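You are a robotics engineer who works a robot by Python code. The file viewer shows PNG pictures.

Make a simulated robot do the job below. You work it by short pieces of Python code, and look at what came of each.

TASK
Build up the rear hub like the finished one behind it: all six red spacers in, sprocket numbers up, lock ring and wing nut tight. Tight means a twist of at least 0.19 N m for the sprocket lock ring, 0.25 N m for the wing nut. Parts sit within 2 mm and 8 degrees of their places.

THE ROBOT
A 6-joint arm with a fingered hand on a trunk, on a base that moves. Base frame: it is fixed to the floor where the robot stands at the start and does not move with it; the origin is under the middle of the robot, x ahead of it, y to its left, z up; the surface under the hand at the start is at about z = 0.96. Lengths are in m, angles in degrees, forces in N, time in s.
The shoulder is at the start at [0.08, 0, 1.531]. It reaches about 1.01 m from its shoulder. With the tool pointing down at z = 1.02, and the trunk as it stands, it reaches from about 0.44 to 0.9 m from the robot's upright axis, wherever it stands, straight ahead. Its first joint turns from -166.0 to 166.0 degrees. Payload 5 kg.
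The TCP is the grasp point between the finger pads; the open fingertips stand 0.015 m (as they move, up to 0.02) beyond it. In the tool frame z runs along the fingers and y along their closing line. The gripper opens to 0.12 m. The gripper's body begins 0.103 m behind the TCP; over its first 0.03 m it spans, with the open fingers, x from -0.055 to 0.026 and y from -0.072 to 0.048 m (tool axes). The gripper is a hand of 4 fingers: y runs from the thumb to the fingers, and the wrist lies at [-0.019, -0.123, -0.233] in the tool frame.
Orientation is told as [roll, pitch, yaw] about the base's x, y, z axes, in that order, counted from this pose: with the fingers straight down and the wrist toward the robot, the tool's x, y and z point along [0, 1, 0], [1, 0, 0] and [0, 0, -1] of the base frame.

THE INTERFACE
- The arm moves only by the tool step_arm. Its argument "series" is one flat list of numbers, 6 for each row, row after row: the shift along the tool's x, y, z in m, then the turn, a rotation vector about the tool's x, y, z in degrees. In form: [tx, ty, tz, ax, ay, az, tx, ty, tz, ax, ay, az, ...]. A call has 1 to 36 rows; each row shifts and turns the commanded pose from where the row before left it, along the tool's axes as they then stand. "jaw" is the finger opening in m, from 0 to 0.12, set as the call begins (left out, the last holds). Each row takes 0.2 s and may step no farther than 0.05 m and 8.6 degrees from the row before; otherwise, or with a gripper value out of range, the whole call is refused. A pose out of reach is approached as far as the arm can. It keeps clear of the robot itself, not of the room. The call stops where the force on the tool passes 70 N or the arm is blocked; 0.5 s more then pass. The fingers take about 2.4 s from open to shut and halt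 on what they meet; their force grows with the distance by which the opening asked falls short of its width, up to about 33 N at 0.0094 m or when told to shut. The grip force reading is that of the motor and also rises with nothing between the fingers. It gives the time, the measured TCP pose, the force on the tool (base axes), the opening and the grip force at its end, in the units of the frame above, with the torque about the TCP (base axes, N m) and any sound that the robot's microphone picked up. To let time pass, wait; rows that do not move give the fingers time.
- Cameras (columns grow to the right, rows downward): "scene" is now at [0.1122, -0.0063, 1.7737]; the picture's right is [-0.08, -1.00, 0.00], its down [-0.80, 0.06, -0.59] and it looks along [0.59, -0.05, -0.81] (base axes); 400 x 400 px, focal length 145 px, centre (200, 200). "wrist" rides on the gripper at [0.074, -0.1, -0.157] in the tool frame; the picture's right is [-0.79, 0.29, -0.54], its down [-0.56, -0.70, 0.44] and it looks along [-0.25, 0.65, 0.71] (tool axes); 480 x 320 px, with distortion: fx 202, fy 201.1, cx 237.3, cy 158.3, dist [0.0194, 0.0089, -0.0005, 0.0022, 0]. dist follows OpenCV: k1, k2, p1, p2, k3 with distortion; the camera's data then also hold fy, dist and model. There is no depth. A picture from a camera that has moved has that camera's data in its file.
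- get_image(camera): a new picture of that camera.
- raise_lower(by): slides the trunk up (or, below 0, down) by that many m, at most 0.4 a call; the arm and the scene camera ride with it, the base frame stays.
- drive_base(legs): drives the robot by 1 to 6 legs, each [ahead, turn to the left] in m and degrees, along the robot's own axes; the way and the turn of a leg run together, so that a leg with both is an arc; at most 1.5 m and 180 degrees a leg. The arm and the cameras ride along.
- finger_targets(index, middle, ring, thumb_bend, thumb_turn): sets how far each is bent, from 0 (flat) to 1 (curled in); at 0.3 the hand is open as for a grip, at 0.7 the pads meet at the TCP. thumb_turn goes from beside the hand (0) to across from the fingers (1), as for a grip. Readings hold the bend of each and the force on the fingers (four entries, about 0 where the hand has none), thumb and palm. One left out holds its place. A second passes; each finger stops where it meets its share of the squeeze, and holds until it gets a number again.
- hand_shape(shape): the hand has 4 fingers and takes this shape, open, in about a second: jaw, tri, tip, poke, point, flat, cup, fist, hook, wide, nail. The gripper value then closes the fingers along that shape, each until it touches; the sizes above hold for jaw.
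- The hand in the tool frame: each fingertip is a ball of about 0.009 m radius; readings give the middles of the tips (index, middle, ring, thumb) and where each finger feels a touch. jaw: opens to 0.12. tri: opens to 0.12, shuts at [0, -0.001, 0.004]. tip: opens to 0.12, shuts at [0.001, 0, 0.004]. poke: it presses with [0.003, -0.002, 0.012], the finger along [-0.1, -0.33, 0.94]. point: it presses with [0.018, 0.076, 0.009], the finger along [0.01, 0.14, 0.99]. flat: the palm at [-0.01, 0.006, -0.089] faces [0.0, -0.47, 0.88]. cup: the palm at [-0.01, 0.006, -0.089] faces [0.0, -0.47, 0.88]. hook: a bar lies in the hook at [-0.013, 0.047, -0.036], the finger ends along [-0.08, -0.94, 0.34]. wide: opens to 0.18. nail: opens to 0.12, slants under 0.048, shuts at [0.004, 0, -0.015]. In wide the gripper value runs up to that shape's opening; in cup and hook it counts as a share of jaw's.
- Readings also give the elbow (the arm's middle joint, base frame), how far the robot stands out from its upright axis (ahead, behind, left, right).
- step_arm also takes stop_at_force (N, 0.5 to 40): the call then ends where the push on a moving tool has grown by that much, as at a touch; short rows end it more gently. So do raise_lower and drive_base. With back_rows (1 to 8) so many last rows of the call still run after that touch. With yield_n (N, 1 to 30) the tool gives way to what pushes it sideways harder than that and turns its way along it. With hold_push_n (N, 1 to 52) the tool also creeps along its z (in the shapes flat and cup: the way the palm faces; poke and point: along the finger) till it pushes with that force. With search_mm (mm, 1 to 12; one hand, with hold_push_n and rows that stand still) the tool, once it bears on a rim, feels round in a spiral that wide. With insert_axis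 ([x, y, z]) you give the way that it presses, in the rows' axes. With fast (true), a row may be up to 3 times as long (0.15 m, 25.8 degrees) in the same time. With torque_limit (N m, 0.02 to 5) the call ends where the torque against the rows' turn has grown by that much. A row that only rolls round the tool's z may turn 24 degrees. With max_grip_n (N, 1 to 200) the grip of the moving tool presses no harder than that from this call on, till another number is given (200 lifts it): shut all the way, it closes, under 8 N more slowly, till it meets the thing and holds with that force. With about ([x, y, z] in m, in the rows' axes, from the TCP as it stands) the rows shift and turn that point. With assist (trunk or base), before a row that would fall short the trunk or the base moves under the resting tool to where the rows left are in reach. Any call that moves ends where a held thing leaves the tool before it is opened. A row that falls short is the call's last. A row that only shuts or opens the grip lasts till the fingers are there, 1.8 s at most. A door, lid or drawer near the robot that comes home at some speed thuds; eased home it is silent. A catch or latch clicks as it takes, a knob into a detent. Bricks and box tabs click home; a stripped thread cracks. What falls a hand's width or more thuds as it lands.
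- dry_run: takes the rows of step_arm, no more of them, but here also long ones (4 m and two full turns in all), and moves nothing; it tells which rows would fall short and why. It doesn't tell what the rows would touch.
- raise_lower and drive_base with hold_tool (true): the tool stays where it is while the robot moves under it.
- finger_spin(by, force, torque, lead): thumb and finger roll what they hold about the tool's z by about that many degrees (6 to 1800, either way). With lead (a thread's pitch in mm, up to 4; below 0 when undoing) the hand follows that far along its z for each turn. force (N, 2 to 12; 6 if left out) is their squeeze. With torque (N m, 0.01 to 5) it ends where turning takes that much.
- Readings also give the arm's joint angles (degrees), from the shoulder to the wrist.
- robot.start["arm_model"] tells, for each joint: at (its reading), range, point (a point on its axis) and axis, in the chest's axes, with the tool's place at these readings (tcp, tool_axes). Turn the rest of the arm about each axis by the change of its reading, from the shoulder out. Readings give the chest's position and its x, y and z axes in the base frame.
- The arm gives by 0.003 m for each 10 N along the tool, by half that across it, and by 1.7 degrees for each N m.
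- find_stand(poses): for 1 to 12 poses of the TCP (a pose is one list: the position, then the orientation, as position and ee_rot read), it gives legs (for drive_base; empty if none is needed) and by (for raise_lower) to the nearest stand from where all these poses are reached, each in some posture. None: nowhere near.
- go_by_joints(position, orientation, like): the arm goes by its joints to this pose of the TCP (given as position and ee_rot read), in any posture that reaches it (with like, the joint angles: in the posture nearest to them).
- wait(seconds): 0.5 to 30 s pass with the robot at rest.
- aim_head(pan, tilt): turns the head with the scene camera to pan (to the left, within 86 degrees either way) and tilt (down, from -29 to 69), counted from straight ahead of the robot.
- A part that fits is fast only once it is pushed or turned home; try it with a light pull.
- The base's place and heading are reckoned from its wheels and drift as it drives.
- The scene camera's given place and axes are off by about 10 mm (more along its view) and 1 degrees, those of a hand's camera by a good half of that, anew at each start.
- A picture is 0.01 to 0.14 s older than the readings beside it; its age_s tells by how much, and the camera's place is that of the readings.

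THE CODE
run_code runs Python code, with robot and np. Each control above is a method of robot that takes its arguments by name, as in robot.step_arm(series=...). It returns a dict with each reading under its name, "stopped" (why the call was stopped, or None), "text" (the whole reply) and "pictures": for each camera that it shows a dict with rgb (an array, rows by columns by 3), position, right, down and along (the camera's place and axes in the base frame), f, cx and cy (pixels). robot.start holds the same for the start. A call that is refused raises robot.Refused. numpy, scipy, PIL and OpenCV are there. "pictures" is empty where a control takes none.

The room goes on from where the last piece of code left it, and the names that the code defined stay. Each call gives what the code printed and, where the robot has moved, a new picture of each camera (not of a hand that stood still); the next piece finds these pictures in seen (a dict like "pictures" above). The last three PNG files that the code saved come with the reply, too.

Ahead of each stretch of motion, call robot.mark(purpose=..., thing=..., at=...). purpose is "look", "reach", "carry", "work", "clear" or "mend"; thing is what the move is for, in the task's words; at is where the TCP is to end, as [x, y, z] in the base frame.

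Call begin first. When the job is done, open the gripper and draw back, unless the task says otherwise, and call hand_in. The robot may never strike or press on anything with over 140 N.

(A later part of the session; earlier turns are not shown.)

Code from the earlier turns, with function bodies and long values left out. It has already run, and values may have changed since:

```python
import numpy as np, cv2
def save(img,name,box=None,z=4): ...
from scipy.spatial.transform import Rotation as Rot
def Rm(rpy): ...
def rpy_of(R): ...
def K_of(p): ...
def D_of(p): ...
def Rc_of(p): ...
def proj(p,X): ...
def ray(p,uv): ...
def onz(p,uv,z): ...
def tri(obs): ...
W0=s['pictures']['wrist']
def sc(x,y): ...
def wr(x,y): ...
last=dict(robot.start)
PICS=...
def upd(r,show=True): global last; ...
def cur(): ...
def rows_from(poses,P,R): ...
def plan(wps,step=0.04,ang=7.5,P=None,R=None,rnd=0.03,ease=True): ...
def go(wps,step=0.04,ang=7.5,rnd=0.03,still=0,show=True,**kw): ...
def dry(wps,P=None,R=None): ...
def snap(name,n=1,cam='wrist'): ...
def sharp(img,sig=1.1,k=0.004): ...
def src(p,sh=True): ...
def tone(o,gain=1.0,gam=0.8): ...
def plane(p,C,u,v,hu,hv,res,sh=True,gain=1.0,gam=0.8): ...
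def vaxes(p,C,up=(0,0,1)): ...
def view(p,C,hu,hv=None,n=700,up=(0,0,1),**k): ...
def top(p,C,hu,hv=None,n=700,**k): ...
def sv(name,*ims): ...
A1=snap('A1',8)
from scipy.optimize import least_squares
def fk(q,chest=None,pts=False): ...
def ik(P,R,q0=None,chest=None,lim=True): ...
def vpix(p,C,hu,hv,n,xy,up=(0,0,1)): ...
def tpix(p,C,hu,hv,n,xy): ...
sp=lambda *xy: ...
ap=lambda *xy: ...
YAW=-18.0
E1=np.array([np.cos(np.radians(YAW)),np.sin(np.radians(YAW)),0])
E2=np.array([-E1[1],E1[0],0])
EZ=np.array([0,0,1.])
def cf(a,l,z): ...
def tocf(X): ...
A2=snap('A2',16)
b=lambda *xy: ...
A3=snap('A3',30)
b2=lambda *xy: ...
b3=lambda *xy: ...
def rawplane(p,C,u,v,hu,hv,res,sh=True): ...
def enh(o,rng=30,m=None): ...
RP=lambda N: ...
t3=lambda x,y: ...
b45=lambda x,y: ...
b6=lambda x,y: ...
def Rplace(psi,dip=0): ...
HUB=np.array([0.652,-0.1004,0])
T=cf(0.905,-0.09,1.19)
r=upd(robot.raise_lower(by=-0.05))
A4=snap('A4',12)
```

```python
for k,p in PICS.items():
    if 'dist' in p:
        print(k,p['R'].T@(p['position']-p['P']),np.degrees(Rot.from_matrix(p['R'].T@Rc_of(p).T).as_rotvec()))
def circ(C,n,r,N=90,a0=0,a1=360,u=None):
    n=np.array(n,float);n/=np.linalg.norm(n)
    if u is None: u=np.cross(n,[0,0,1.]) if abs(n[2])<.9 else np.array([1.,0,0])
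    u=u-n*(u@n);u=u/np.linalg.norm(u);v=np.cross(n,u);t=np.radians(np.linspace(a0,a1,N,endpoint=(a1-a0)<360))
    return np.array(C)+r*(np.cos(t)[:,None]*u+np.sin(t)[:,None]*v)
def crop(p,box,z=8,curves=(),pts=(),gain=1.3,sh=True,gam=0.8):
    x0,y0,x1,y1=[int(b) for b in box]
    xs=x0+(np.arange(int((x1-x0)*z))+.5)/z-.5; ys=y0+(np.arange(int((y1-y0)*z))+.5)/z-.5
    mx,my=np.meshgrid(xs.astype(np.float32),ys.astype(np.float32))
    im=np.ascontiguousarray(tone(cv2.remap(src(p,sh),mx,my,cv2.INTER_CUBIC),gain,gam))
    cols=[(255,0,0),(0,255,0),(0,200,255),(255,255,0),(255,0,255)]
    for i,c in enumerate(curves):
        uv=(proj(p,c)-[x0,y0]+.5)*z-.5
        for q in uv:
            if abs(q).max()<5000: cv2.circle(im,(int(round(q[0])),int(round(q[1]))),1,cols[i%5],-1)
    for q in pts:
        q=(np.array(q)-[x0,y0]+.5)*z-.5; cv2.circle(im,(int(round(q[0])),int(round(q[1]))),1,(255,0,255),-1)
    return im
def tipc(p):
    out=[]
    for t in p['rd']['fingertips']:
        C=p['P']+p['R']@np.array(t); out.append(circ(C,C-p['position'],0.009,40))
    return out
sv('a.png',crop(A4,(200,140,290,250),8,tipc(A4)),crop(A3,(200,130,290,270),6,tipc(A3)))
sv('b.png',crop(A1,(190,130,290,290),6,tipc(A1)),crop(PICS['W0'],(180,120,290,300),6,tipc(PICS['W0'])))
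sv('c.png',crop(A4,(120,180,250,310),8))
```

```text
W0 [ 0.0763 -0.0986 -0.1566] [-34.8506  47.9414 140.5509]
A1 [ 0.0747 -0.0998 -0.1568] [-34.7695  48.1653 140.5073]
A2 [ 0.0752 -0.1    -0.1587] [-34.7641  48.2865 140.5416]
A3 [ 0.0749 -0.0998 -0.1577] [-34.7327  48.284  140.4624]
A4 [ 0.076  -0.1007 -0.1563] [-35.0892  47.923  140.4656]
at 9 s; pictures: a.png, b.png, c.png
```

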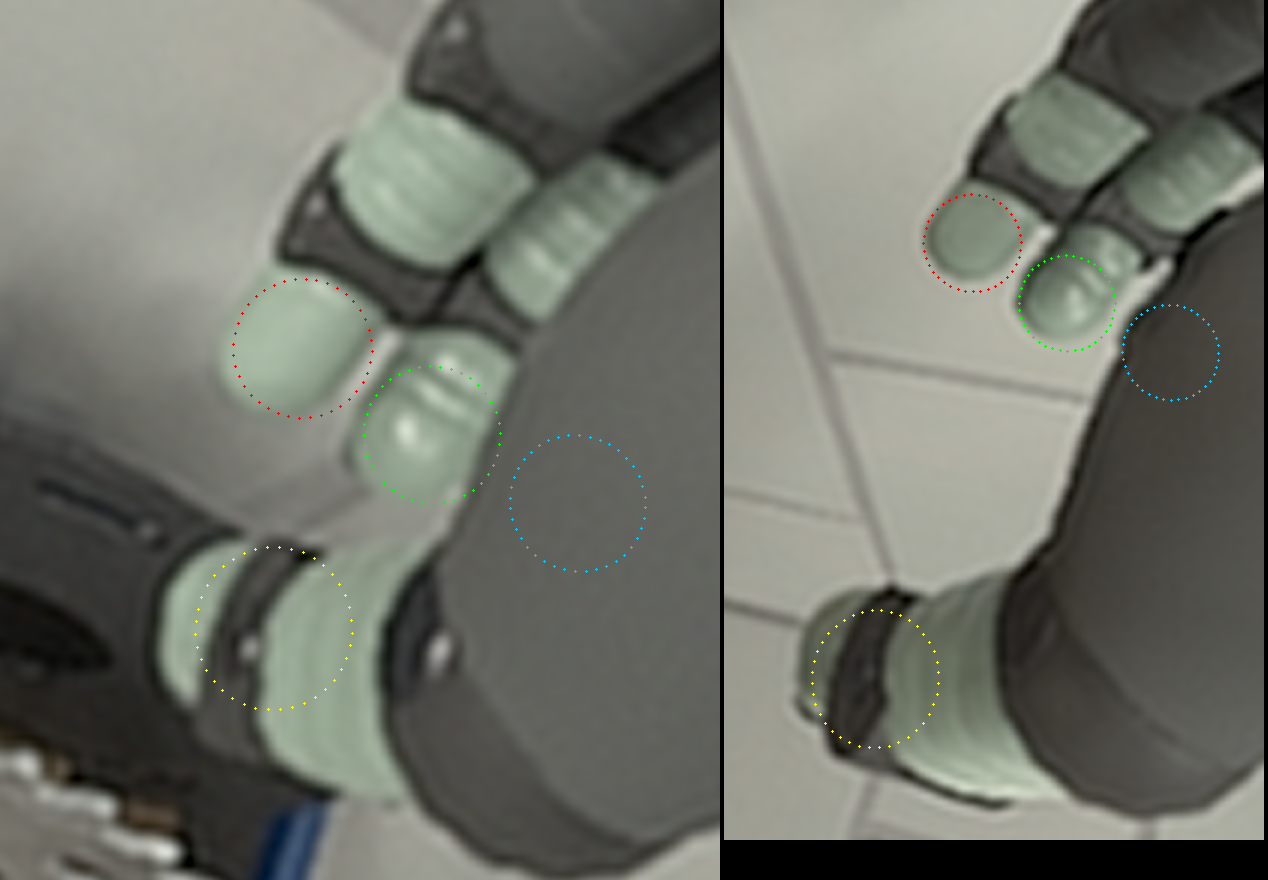

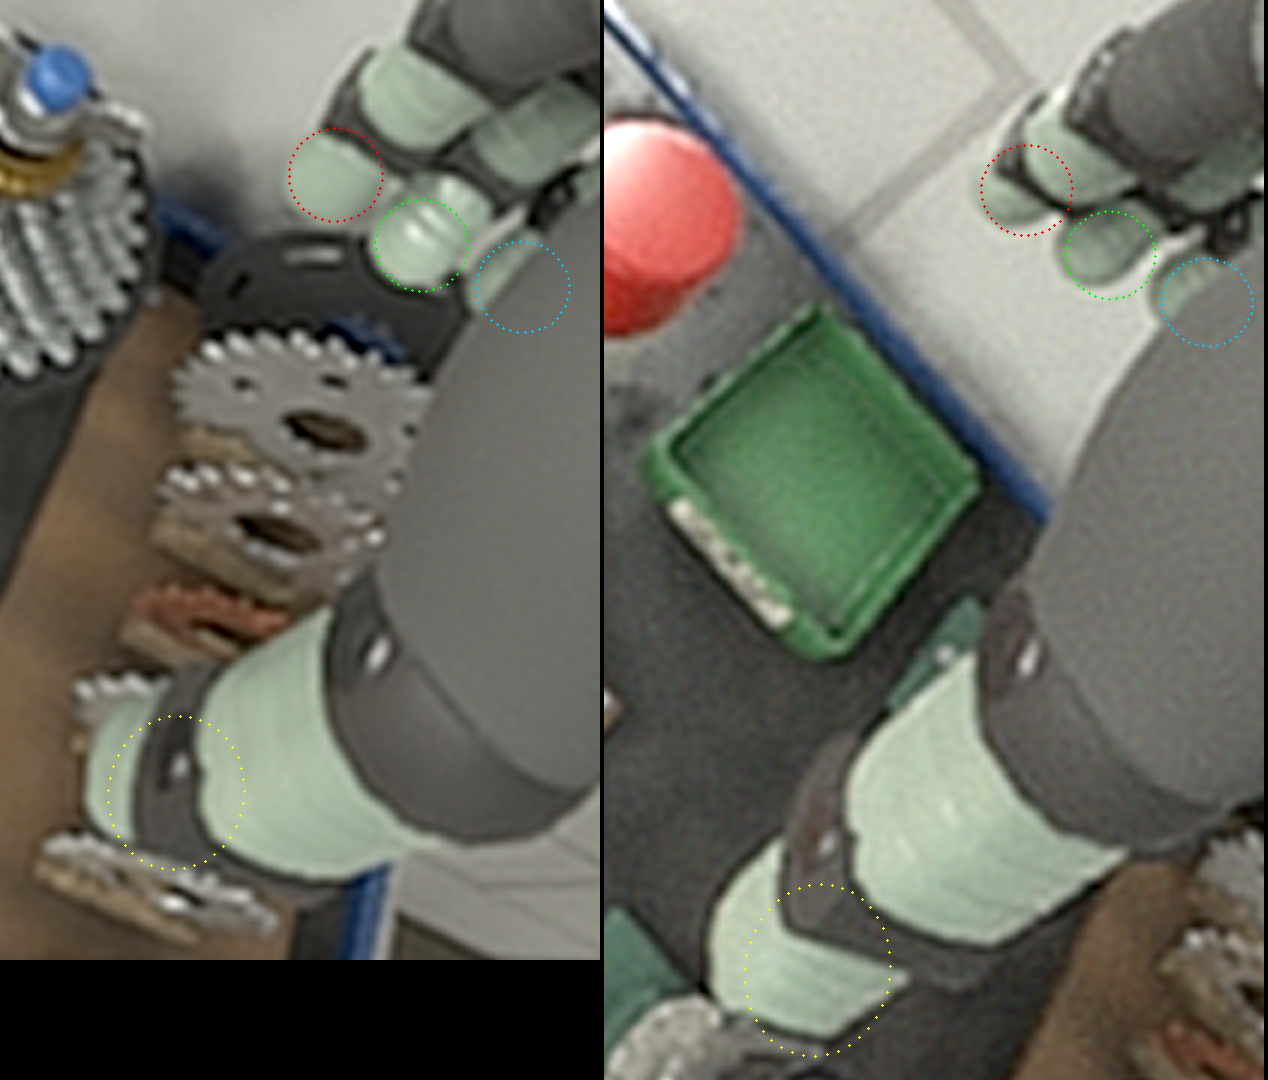

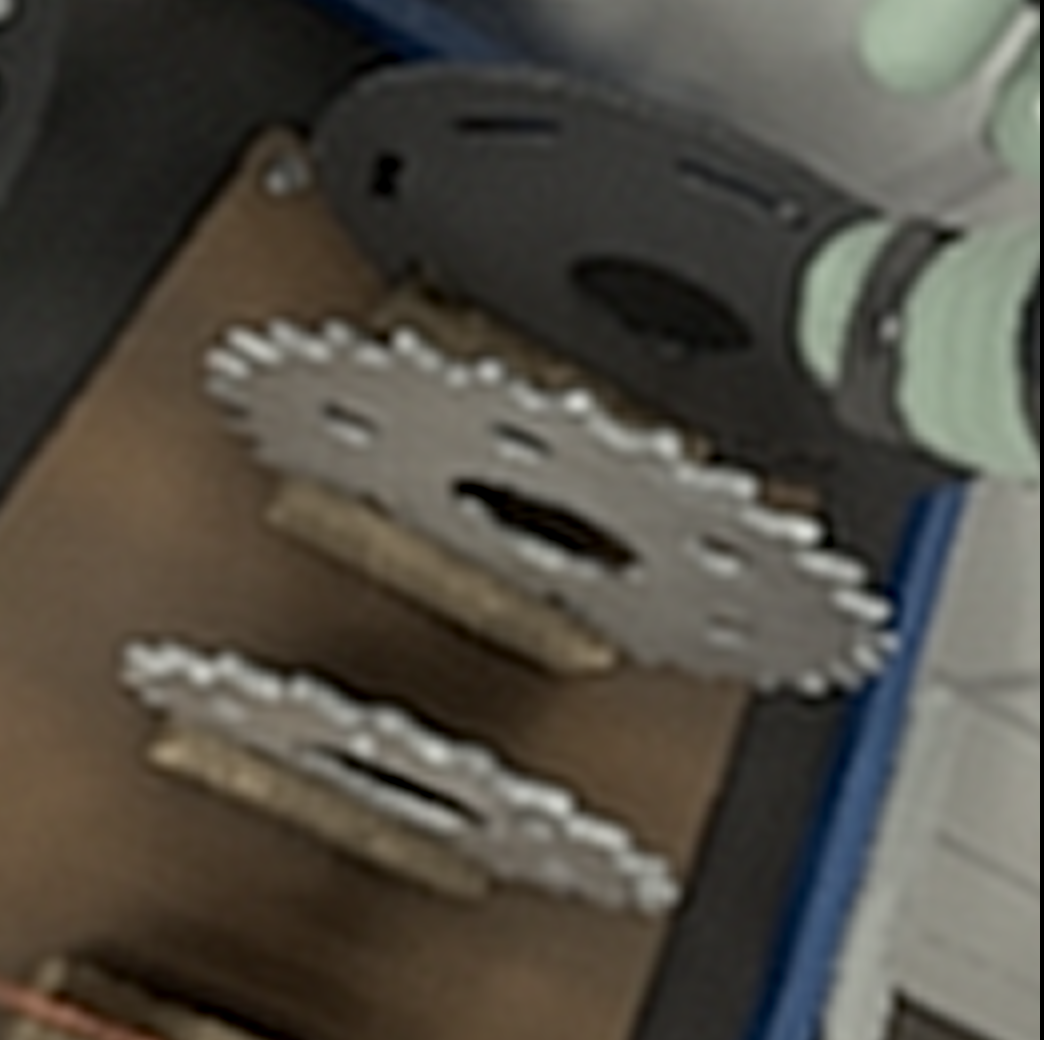

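```python
from scipy.ndimage import map_coordinates, gaussian_filter1d
def chan(p,ch,sh=True):
    im=src(p,sh)
    if ch=='g': return im.mean(2)
    if ch=='red': return im[...,0]-0.5*(im[...,1]+im[...,2])
    if ch=='blue': return im[...,2]-0.5*(im[...,1]+im[...,0])
    if ch=='green': return im[...,1]-0.5*(im[...,2]+im[...,0])
    if ch=='gold': return 0.5*(im[...,0]+im[...,1])-im[...,2]
    return ch(im)
def edges(p,curve,pol=0,w=2.5,ch='g',thr=4,sh=True,closed=False,inside=None):
    # pol=+1: brighter outside (away from 'inside' point / curve centre)
    uv=proj(p,curve); t=np.gradient(uv,axis=0); t/=np.linalg.norm(t,axis=1)[:,None]+1e-12
    n=np.c_[t[:,1],-t[:,0]]; c=uv.mean(0) if inside is None else proj(p,np.array(inside))
    if np.sum((uv-c)*n)<0: n=-n
    g=chan(p,ch,sh); ss=np.arange(-w-.5,w+.51,0.1); out=[]
    H,W=g.shape
    for i in range(len(uv)):
        q=uv[i]+ss[:,None]*n[i]
        if q[:,0].min()<1 or q[:,1].min()<1 or q[:,0].max()>W-2 or q[:,1].max()>H-2: continue
        pr=np.mean([map_coordinates(g,[(q+t[i]*o)[:,1],(q+t[i]*o)[:,0]],order=1) for o in(-.5,0,.5)],0)
        d=gaussian_filter1d(pr,5,order=1,mode='nearest')*10
        d=abs(d) if pol==0 else d*pol
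        k=np.argmax(d[5:-5])+5
        if d[k]<thr or k<=5 or k>=len(d)-6: continue
        out.append(uv[i]+ss[k]*n[i])
    return np.array(out).reshape(-1,2)
def cdist(p,curve,pts):
    uv=proj(p,curve); d=pts[:,None]-uv[None]; k=np.argmin((d**2).sum(2),1); k=np.clip(k,0,len(uv)-1)
    t=np.gradient(uv,axis=0); t/=np.linalg.norm(t,axis=1)[:,None]+1e-12
    dd=pts-uv[k]; return dd[:,0]*t[k,1]-dd[:,1]*t[k,0]
x=np.array([0.9095,-0.093,1.035,0.065,0.018])
def gc(x,r,a0=0,a1=360,N=360,da=0): return circ(cf(x[0]+da,x[1],x[2]),E1,r,N,a0,a1,u=E2)
for it in range(3):
    obs=[(A3,3,edges(A3,gc(x,x[3],25,160,50),1,inside=cf(*x[:3]),thr=12)),(A2,3,edges(A2,gc(x,x[3],80,150,25),1,inside=cf(*x[:3]),thr=12)),
         (A4,3,edges(A4,gc(x,x[3],-50,100,50),0,w=3,inside=cf(*x[:3]),thr=3)),(A4,4,edges(A4,gc(x,x[4],0,360,30),1,w=3,thr=2))]
    o=least_squares(lambda x:np.concatenate([cdist(p,gc(x,x[k]),e) for p,k,e in obs]),x,loss='soft_l1',f_scale=.3,x_scale=.001);x=o.x
    print(x,np.std(o.fun),[len(e) for _,_,e in obs])
sv('a.png',crop(A4,(150,180,240,250),8,[gc(x,x[3],N=90),gc(x,x[4],N=30)],obs[2][2],gain=2),crop(A3,(160,0,260,100),7,[gc(x,x[3],N=90)],obs[0][2]))
GX=x.copy()
```

```text
[ 0.9129 -0.0934  1.0345  0.0649  0.0183] 1.2892452871637006 [49, 25, 34, 15]
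[ 0.9161 -0.0942  1.032   0.0664  0.0163] 0.7460860977480672 [48, 25, 47, 30]
[ 0.9163 -0.0943  1.0318  0.0666  0.016 ] 0.6027733417732435 [48, 25, 47, 30]
at 9 s; pictures: a.png
```

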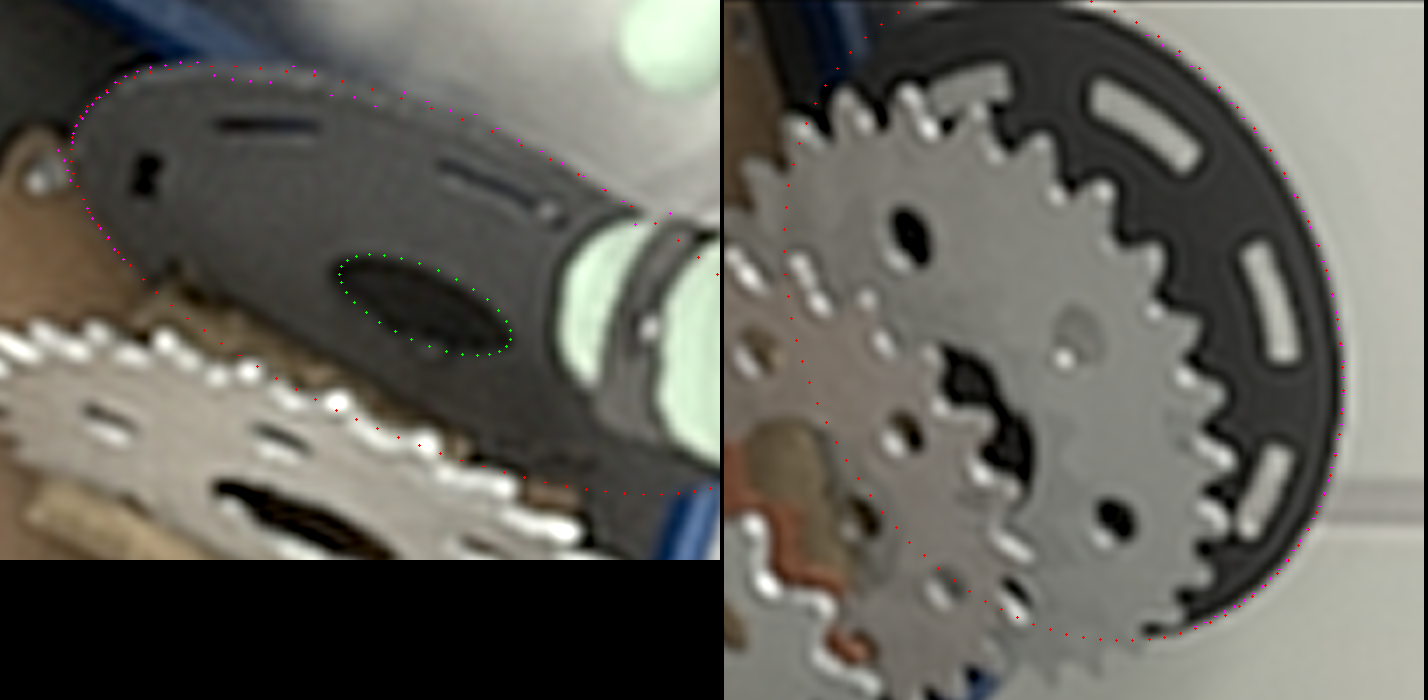

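```python
HE_P=np.array([0.0752,-0.0999,-0.1572]); HE_R=Rot.from_rotvec(np.radians([-34.83,48.13,140.51])).as_matrix()
def campose(p):
    R=Rc_of(p).T@HE_R.T; return p['position']-R@HE_P,R
CP,CR=cur()
def blend(Ra,Rb,k): return Rot.from_rotvec(k*Rot.from_matrix(Rb@Ra.T).as_rotvec()).as_matrix()@Ra
Pc,Rc=campose(A4); print(Pc,rpy_of(Rc),CP,rpy_of(CR))
CP=(CP+Pc)/2; CR=blend(CR,Rc,.5)
LOG=[]
def run(poses,still=0,show=True,k=0.25,**kw):
    global CP,CR
    ser=rows_from(poses,CP,CR)+[0.]*6*still; r=None
    for i in range(0,len(ser),216):
        r=upd(robot.step_arm(series=ser[i:i+216],**kw),False)
        if r['stopped']: break
    P,R=cur()
    tp,tr=poses[-1] if poses else (CP,CR)
    e=P-tp; er=np.degrees(Rot.from_matrix(R@tr.T).as_rotvec())
    if r['stopped'] or 'hold_push_n' in kw or 'yield_n' in kw: CP,CR=P,R
    else: CP,CR=tp+k*e,blend(tr,R,k)
    LOG.append((e,er,r['stopped']))
    if show: print('t',r['clock'],'cf',tocf(P),'rpy',r['ee_rot'],'err mm',(e*1000).round(1),er.round(1),'F',r['ft_force'],'T',r['ft_torque'],'w',r['width'],'g',r['gripper_force'],'stop:',r['stopped'])
    return r
def go(wps,step=0.04,ang=7.5,rnd=0.03,ease=True,**kw):
    return run(plan(wps,step,ang,CP,CR,rnd,ease),**kw)
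def grip(jaw,n=1,**kw): return run([],still=n,jaw=jaw,k=0,**kw)
def fingers(r=None):
    r=r or last
    for l in r['text'].split('\n'):
        if any(w in l for w in('finger','bend','touch','sound','heard','joint angles')): print('  ',l)
RD=Rm([0,0,YAW])
T=cf(0.9165,-0.0943+0.004,1.082)
robot.mark(purpose='reach',thing='spoke guard',at=list(T))
r=go([(T+[0,0,0.028],RD),(T,RD)],step=0.02,rnd=0.008,jaw=0.014,stop_at_force=4)
fingers()
A5=snap('A5',6)
sv('a.png',crop(A5,(130,130,330,320),5,[gc(GX,GX[3],N=120),gc(GX,0.0175,N=40)],gain=1.6))
```

```text
[ 0.8319 -0.3654  1.1382] [ -0.0243  -0.2108 -17.5482] [ 0.8329 -0.3658  1.139 ] [  0.2  -0.3 -17.5]
t 11.6 cf [ 0.9146 -0.0897  1.0821] rpy [0.2, 0.0, -18.1] err mm [-1.6  1.2  0.1] [ 0.2 -0.1 -0.1] F [0.1, -0.2, -0.6] T [0.03, -0.02, 0.0] w 0.016 g 0.1 stop: None
   bend: [0.65, 0.65, 0.65, 0.65, 1.0]
   finger forces: [0.0, 0.1, 0.0, 0.1, 0.0, 0.0]
   fingertips: [[0.0086, 0.016, 0.0044], [-0.0141, 0.0162, 0.003], [-0.0345, 0.0166, 0.0008], [-0.0004, -0.0181, 0.0027]]
   joint angles: [28.6, 66.2, 0.0, 23.9, 8.0, -53.8, -13.2]
at 12 s; pictures: scene, wrist, a.png
```

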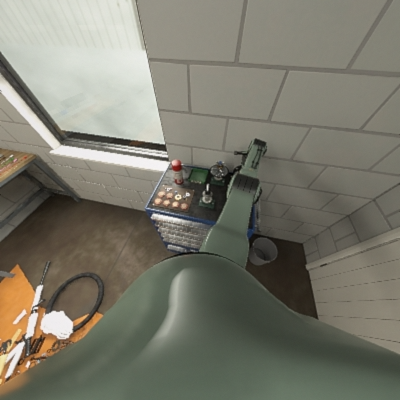

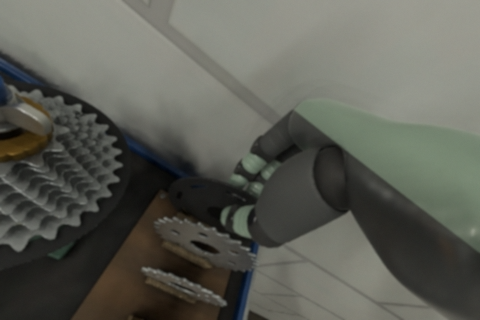

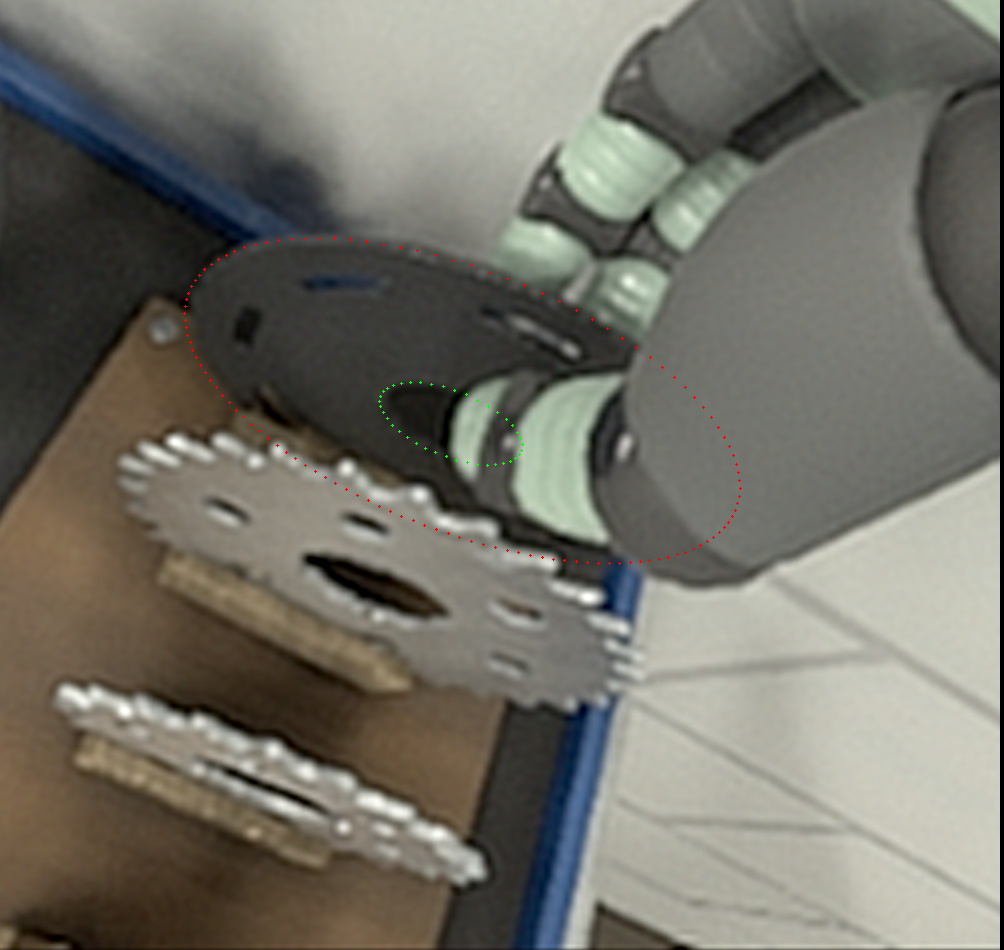

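```python
r=grip(0.0,max_grip_n=20)
print(r['text'])
A6=snap('A6',6)
sv('a.png',crop(A6,(130,130,330,320),5,[gc(GX,GX[3],N=120),gc(GX,0.0175,N=40)],gain=1.6))
```

```text
t 13.0 cf [ 0.915  -0.0899  1.082 ] rpy [0.1, -0.1, -18.0] err mm [-0.9  0.6 -0. ] [ 0.  -0.1  0. ] F [-0.6, -0.3, -0.4] T [0.01, 0.02, 0.15] w 0.0 g 20.1 stop: None
clock: 13.0
position: [0.8424, -0.3682, 1.082]
ee_rot: [0.1, -0.1, -18.0]
ft_force: [-0.6, -0.3, -0.4]
mean force: [0.08, -0.32, -0.12]
ft_torque: [0.01, 0.02, 0.15]
width: 0.0
gripper_force: 20.1
shape: jaw
bend: [0.71, 0.7, 0.7, 0.7, 1.0]
finger forces: [9.4, 4.5, 3.7, 0.0, 17.2, 0.0]
fingertips: [[0.0077, 0.007, 0.0037], [-0.0139, 0.0073, 0.0042], [-0.0364, 0.0071, 0.0003], [-0.0004, -0.0081, 0.0028]]
touch: [[0.008, 0.0017, 0.004], [-0.0139, 0.0004, 0.0037], [-0.0364, 0.0, -0.0003], [-0.0001, -0.0012, 0.0032]]
joint angles: [28.7, 66.3, 0.0, 23.6, 8.2, -53.6, -13.5]
elbow: [0.422, -0.1859, 1.3532]
joints allow a turn about the tool's z of: [30.0, 0.0]
trunk travel left (down, up): [-0.76, 0.08]
robot x, y, heading: [0.0015, -0.0032, 0.1]
stands out: [0.897, 0.296, 0.338, 0.434]
chest position: [-0.0002, -0.0, 1.483]
chest axes: [[1.0, 0.0, -0.0002], [0.0, 1.0, 0.0002], [0.0002, -0.0002, 1.0]]
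head pan, tilt: [-4.4, 53.8]
at 13 s; pictures: scene, wrist, a.png
```

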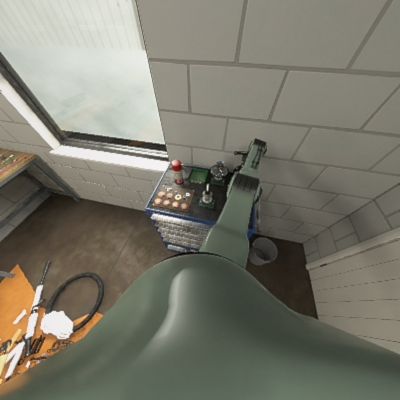

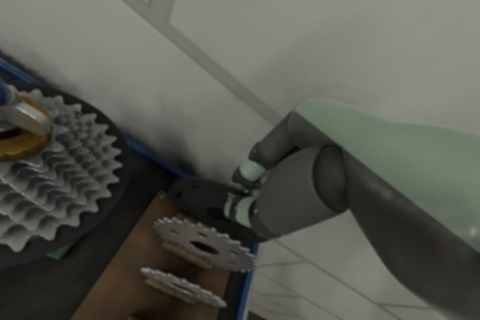

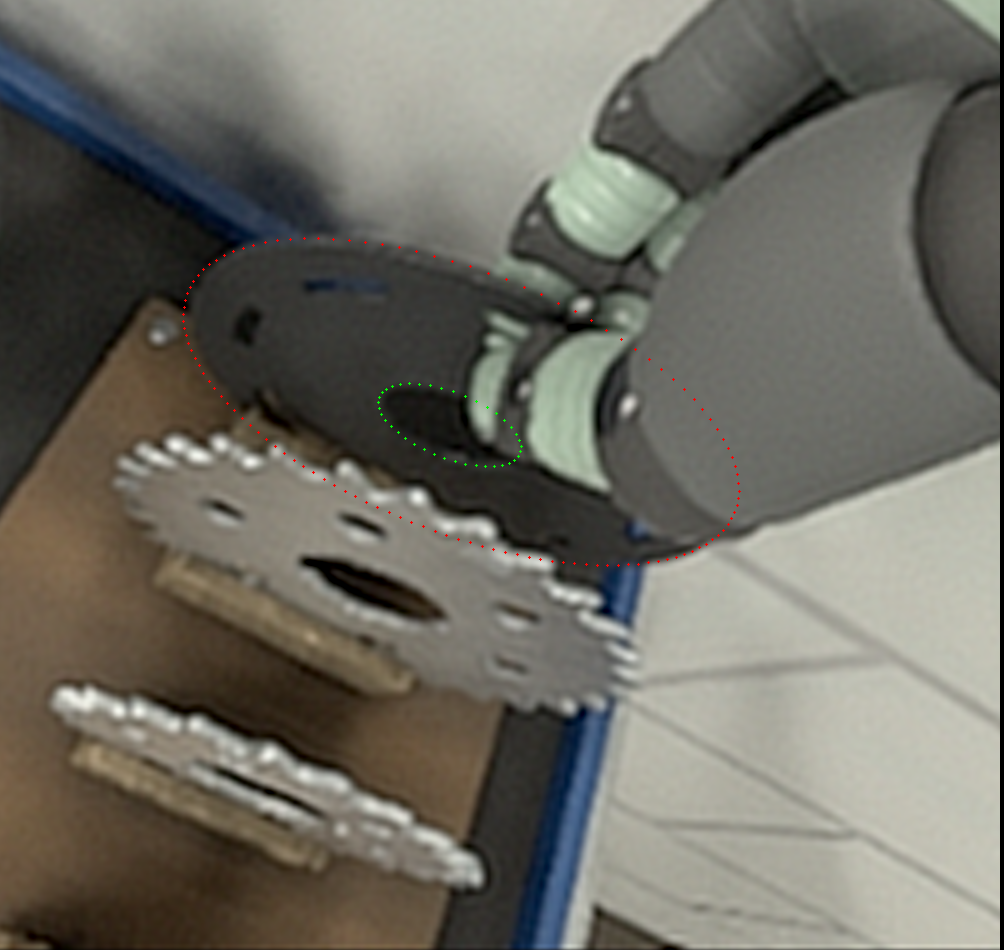

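```python
def handpts(w=0.0,disc=None):
    h=w/2;S=[]
    for x in (0.008,-0.014,-0.036):
        S+=[(x,0.009+h,0.004,.010),(x,0.022+h*.9,-0.015,.011),(x,0.036+h*.7,-0.04,.012),(x,0.04+h*.3,-0.07,.013),(x,0.034,-0.1,.015)]
    S+=[(0,-0.01-h,0.003,.011),(0,-0.024-h*.9,-0.018,.013),(0,-0.042-h*.6,-0.045,.017),(0,-0.052-h*.2,-0.09,.022),(-0.015,-0.01,-0.125,.045),(-0.018,-0.06,-0.16,.045),(-0.019,-0.123,-0.233,.055),(0.074,-0.1,-0.157,.03)]
    if disc is not None:
        c,n,r=disc
        S+=[tuple(q)+(0.002,) for q in circ(c,n,r,24)]
    return np.array(S)
RACK={1:0.031,2:0.026,3:0.040,4:0.028,5:0.036,6:0.052,7:0.04,8:0.046,9:0.060}
def slot_a(k): return 0.8028+(k-7)*0.0372
STACK=[0.03,1.09]
def dcyl(X,c,r,z0,z1):
    dr=np.hypot(X[:,0]-c[0],X[:,1]-c[1])-r; dz=np.maximum(z0-X[:,2],X[:,2]-z1)
    return np.where((dr>0)&(dz>0),np.hypot(dr,dz),np.maximum(dr,dz))
def clear(P,R,S,skip=()):
    X=P+S[:,:3]@R.T; r=S[:,3]; C=np.c_[X@E1,X@E2,X[:,2]]; d={}
    d['table']=np.where(C[:,0]>0.48,X[:,2]-0.965,np.hypot(0.48-C[:,0],np.maximum(0,X[:,2]-0.965)))
    d['wall']=1.0-C[:,0]
    d['fin']=np.minimum(dcyl(X,[0.8326,-0.197],0.067,0.95,1.09),dcyl(X,[0.8326,-0.197],0.03,0.95,1.142))
    d['can']=dcyl(X,[0.8535,0.085],0.036,0.95,1.15)
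    d['hub']=np.minimum(dcyl(X,HUB,0.007,0.95,1.13),dcyl(X,HUB,STACK[0],0.95,STACK[1]))
    d['board']=np.maximum.reduce([abs(C[:,0]-0.645)-0.1,abs(C[:,1]-0.32)-0.12,C[:,2]-1.0])
    for k,rr in RACK.items():
        dr=np.hypot(C[:,1]+0.095,C[:,2]-0.9665-rr)-rr; da=abs(C[:,0]-slot_a(k))-0.002
        d['s%d'%k]=np.where(dr>0,np.hypot(dr,np.maximum(da,0)),da)
    return {k:(v-r).min() for k,v in d.items() if k not in skip}
def check(poses,S,skip=(),lim=0.03):
    best={};q=np.array(last['joint angles']);bad=0;qs=[]
    for i,(P,R) in enumerate(poses):
        for k,v in clear(P,R,S,skip).items():
            if v<best.get(k,(9,))[0]: best[k]=(round(float(v),3),i)
        q,e=ik(P,R,q);bad=max(bad,e);qs.append(q)
    qs=np.array(qs)
    print('rows',len(poses),'near:',{k:v for k,v in best.items() if v[0]<lim},'ik err',round(bad,1),'q end',q.round(0),'max dq',abs(np.diff(qs,axis=0)).max(0).round(0) if len(qs)>1 else '')
PSI=50
RPL=Rplace(PSI)
cg=np.array([-0.004,0,0.050])
S=handpts(0,(cg,[0,1,0],0.0665))
Tp=HUB+[0,0,1.18]-RPL@(cg+[0.025,0,0])
wps=[(CP+[0,0,0.03],RD),(cf(0.895,-0.09,1.21),RD),(cf(0.76,-0.04,1.24),blend(RD,RPL,0.45)),(Tp,RPL)]
poses=plan([(CP+[0,0,0.035],RD)],0.015,P=CP,R=CR,ease=False)
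poses+=plan([(cf(0.912,-0.09,1.205),RD),(cf(0.78,-0.05,1.235),blend(RD,RPL,0.4)),(Tp,RPL)],0.04,8.0,P=poses[-1][0],R=poses[-1][1],rnd=0.03)
check(poses,S,lim=0.05)
print(robot.dry_run(series=rows_from(poses,CP,CR))['text'])
```

```text
rows 25 near: {'table': (0.01, 0), 'wall': (0.031, 2), 'fin': (0.028, 10), 'hub': (0.023, 18), 's8': (0.044, 7), 's9': (0.006, 6)} ik err 0.0 q end [  35.   10.    0.  125.   49. -102.  138.] max dq [1. 5. 0. 5. 3. 6. 9.]
every row is in reach
fingertips at the last pose, as now bent (base frame): [[0.606, -0.112, 1.174], [0.595, -0.094, 1.174], [0.58, -0.078, 1.174], [0.602, -0.107, 1.189]]
at 13 s; pictures: scene, wrist
```

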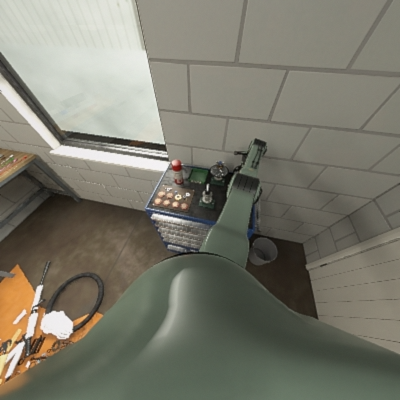

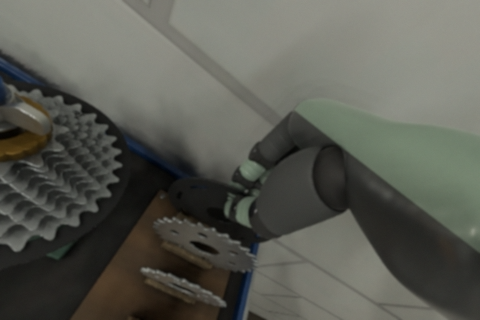

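```python
poses=plan([(CP+[0,0,0.035],RD)],0.015,P=CP,R=CR,ease=False)
poses+=plan([(cf(0.914,-0.09,1.225),RD),(cf(0.78,-0.05,1.245),blend(RD,RPL,0.4)),(Tp,RPL)],0.04,8.0,P=poses[-1][0],R=poses[-1][1],rnd=0.03)
check(poses,S,lim=0.05)
robot.mark(purpose='carry',thing='spoke guard',at=list(HUB+[0,0,1.07]-RPL@cg))
r=run(poses); print(r['text'])
B1=snap('B1',12)
save(B1['rgb'],'a.png',None,3)
sv('b.png',view(B1,HUB+[0,0,1.05],0.07,0.11,n=640,gain=1.5),crop(B1,(140,140,320,290),5,gain=1.5))
```

```text
rows 25 near: {'table': (0.01, 0), 'wall': (0.031, 2), 'fin': (0.035, 10), 'hub': (0.028, 18), 's9': (0.015, 0)} ik err 0.0 q end [  35.   10.    0.  125.   49. -102.  138.] max dq [1. 5. 0. 5. 3. 6. 9.]
t 18.5 cf [0.605  0.0803 1.1811] rpy [-21.6, 89.6, -169.8] err mm [ 1.7 -1.5  1.1] [-0.1  0.4 -0.2] F [0.2, -0.2, -1.1] T [0.0, 0.02, 0.02] w 0.0 g 19.6 stop: None
clock: 18.5
position: [0.6002, -0.1106, 1.1811]
ee_rot: [-21.6, 89.6, -169.8]
ft_force: [0.2, -0.2, -1.1]
ft_torque: [0.0, 0.02, 0.02]
width: 0.0
gripper_force: 19.6
shape: jaw
bend: [0.7, 0.71, 0.71, 0.7, 1.0]
finger forces: [11.9, 3.7, 1.9, 0.0, 17.1, 0.1]
fingertips: [[0.0083, 0.0076, 0.0038], [-0.0139, 0.0073, 0.0042], [-0.035, 0.0045, -0.0005], [0.0011, -0.0073, 0.0025]]
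touch: [[0.0094, 0.0011, 0.0042], [-0.0138, -0.0009, 0.0036], [-0.0354, -0.0021, -0.0009], [0.0003, -0.0004, 0.0033]]
joint angles: [34.7, 10.8, 0.0, 124.9, 48.3, -102.4, 139.2]
elbow: [0.1729, -0.0649, 1.0899]
joints allow a turn about the tool's z of: [40.0, -90.0]
trunk travel left (down, up): [-0.76, 0.08]
robot x, y, heading: [0.0015, -0.0032, 0.1]
stands out: [0.623, 0.296, 0.338, 0.338]
chest position: [0.0, -0.0001, 1.4831]
chest axes: [[1.0, 0.0, -0.0003], [0.0, 1.0, 0.0003], [0.0003, -0.0003, 1.0]]
head pan, tilt: [-4.4, 53.8]
at 18 s; pictures: scene, wrist, a.png, b.png
```

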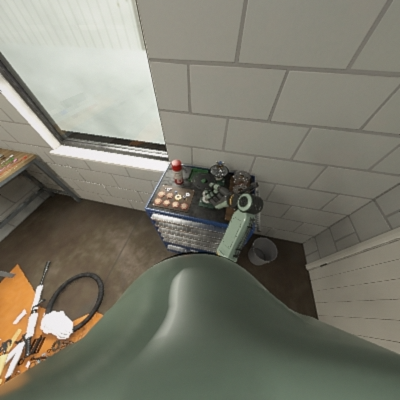

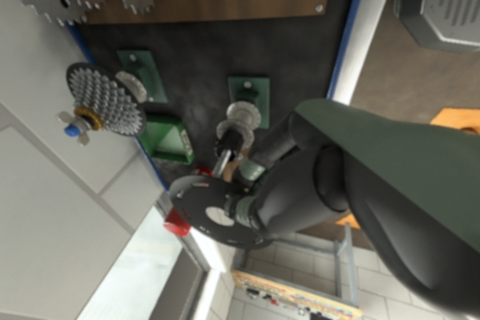

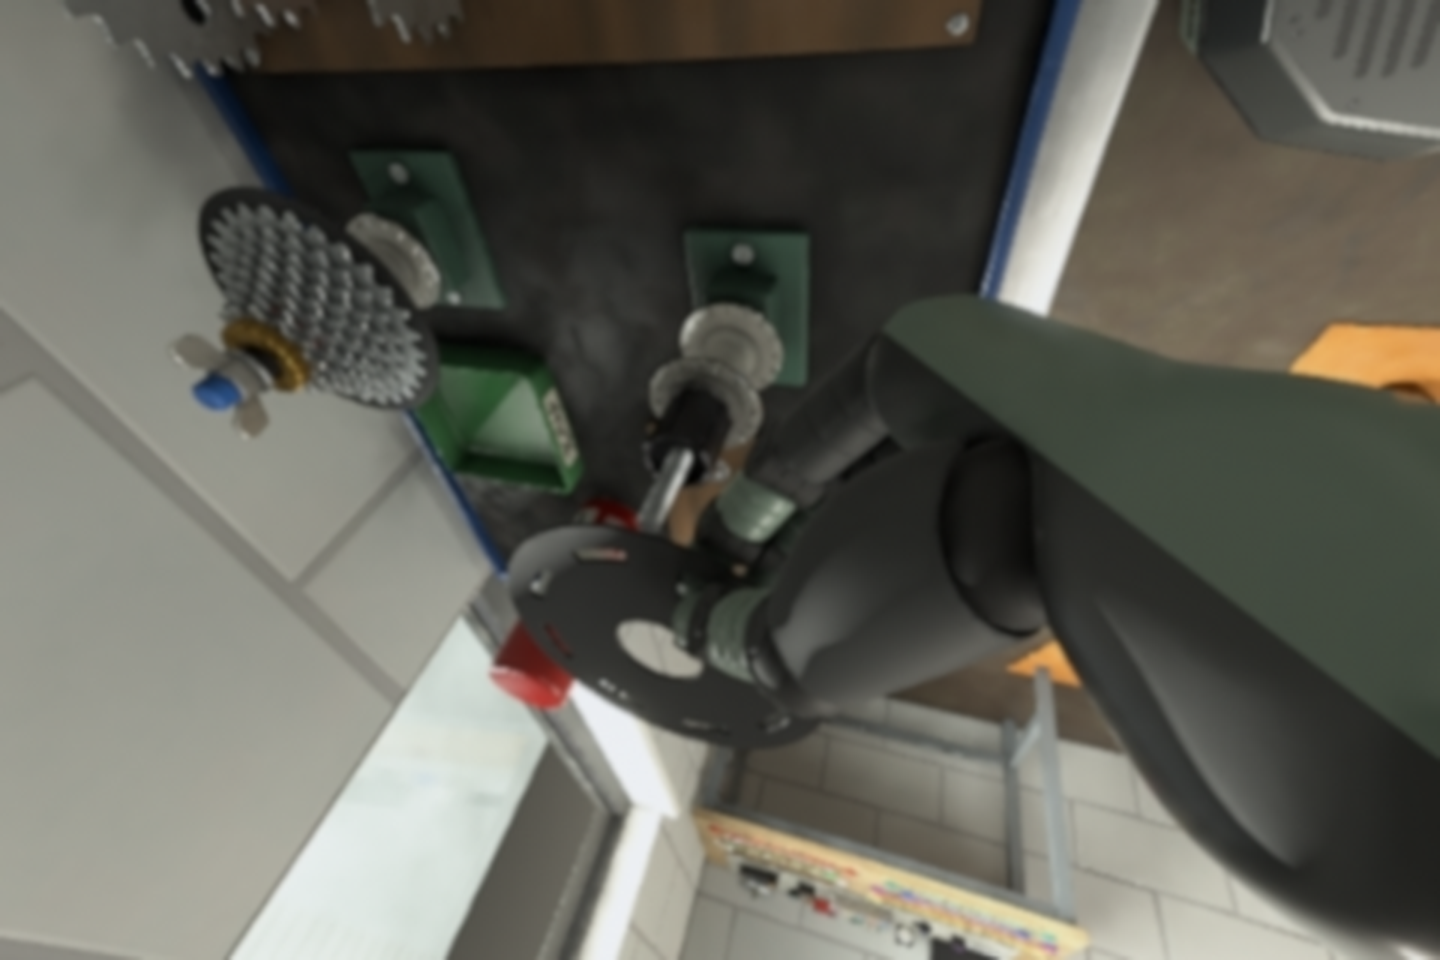

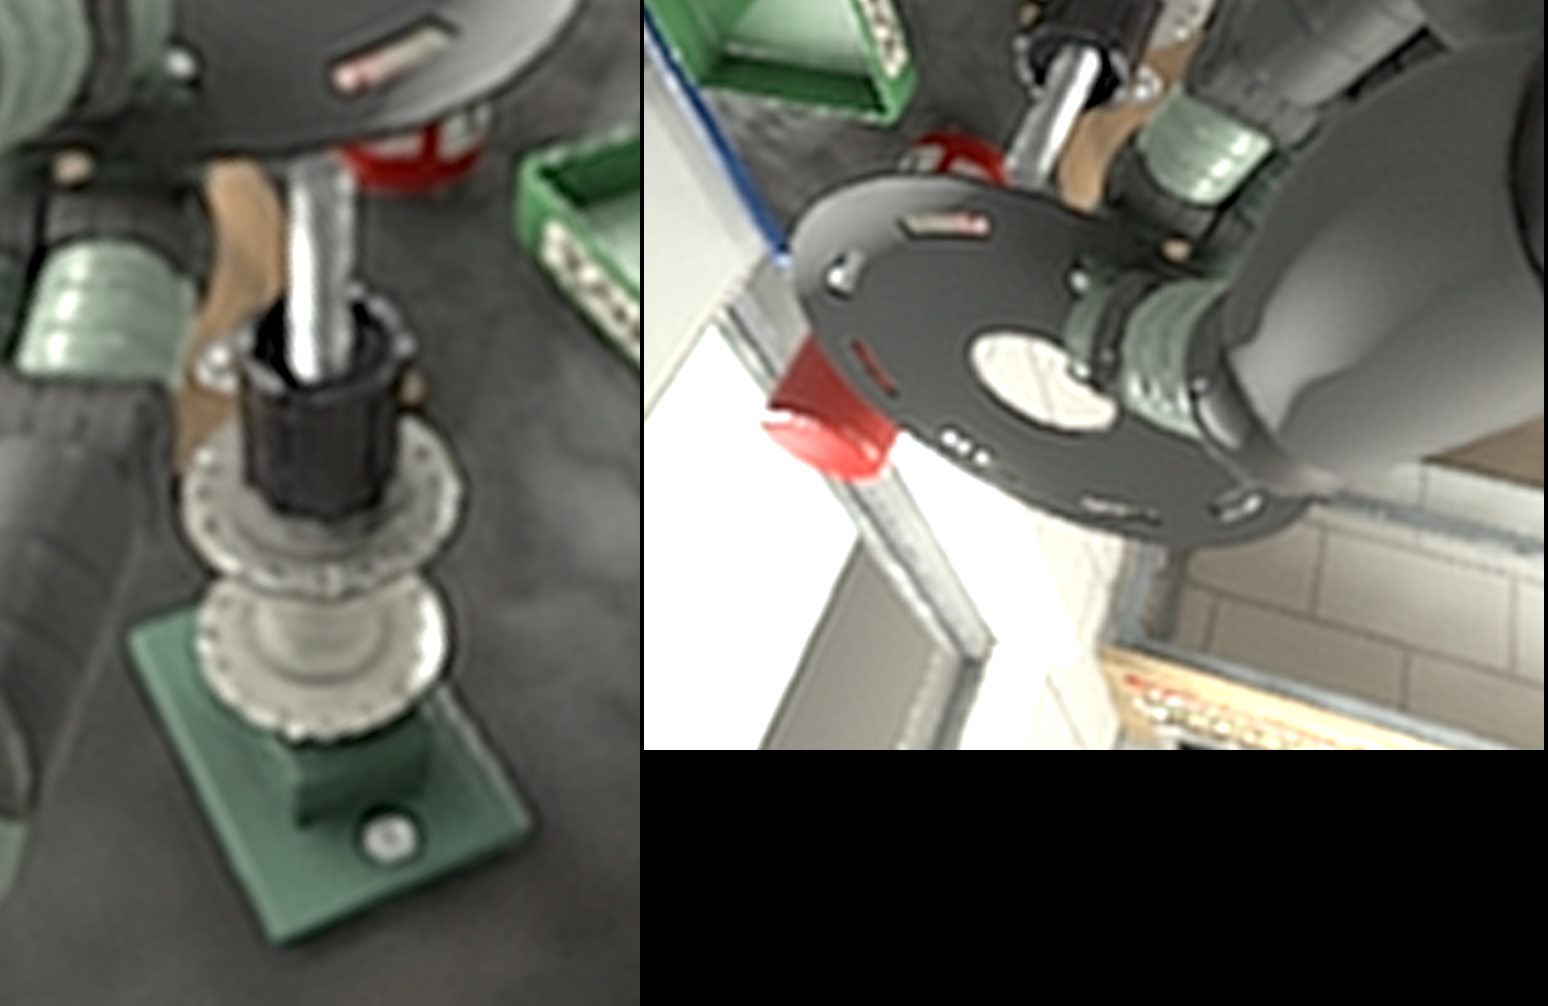

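```python
for k in ('A4','A5','A6','B1'):
    p=PICS[k];Pc,Rc=campose(p);print(k,((Pc-p['P'])*1000).round(1),np.degrees(Rot.from_matrix(Rc@p['R'].T).as_rotvec()).round(2),p['position'])
def g32(p): return p['fl'].mean(2).astype(np.float32)
for nm,box,X in [('fin',(0,130,110,260),cf(0.85,0.03,1.06)),('wall',(100,0,220,60),cf(1.0,0,1.12))]:
    a=g32(A5)[box[1]:box[3],box[0]:box[2]];b_=g32(A6)[box[1]:box[3],box[0]:box[2]]
    wm=np.eye(2,3,dtype=np.float32);cc,wm=cv2.findTransformECC(a,b_,wm,cv2.MOTION_TRANSLATION)
    print(nm,wm[:,2],proj(A6,X)-proj(A5,X))
W0=PICS['W0']
sv('a.png',crop(B1,(205,65,285,185),9),crop(A1,(0,235,125,320),6))
sv('b.png',crop(W0,(150,260,240,320),9),crop(B1,(55,40,175,155),6))
```

```text
A4 [-1.   0.4 -0.8] [-0.19  0.15 -0.05] [ 0.7588 -0.2633  1.295 ]
A5 [ 0.1 -0.4  0.1] [-0.15  0.04  0.05] [ 0.7704 -0.266   1.2394]
A6 [ 0.1 -0.4  0.1] [-0.09  0.08  0.11] [ 0.7704 -0.2663  1.2392]
B1 [-1.1  2.  -0.6] [-0.06 -0.06 -0.02] [ 0.5057 -0.2551  1.2813]
fin [-0.8591 -0.088 ] [-0.6857 -0.2256]
wall [ 0.075  -0.0039] [0.1033 0.0969]
at 18 s; pictures: a.png, b.png
```

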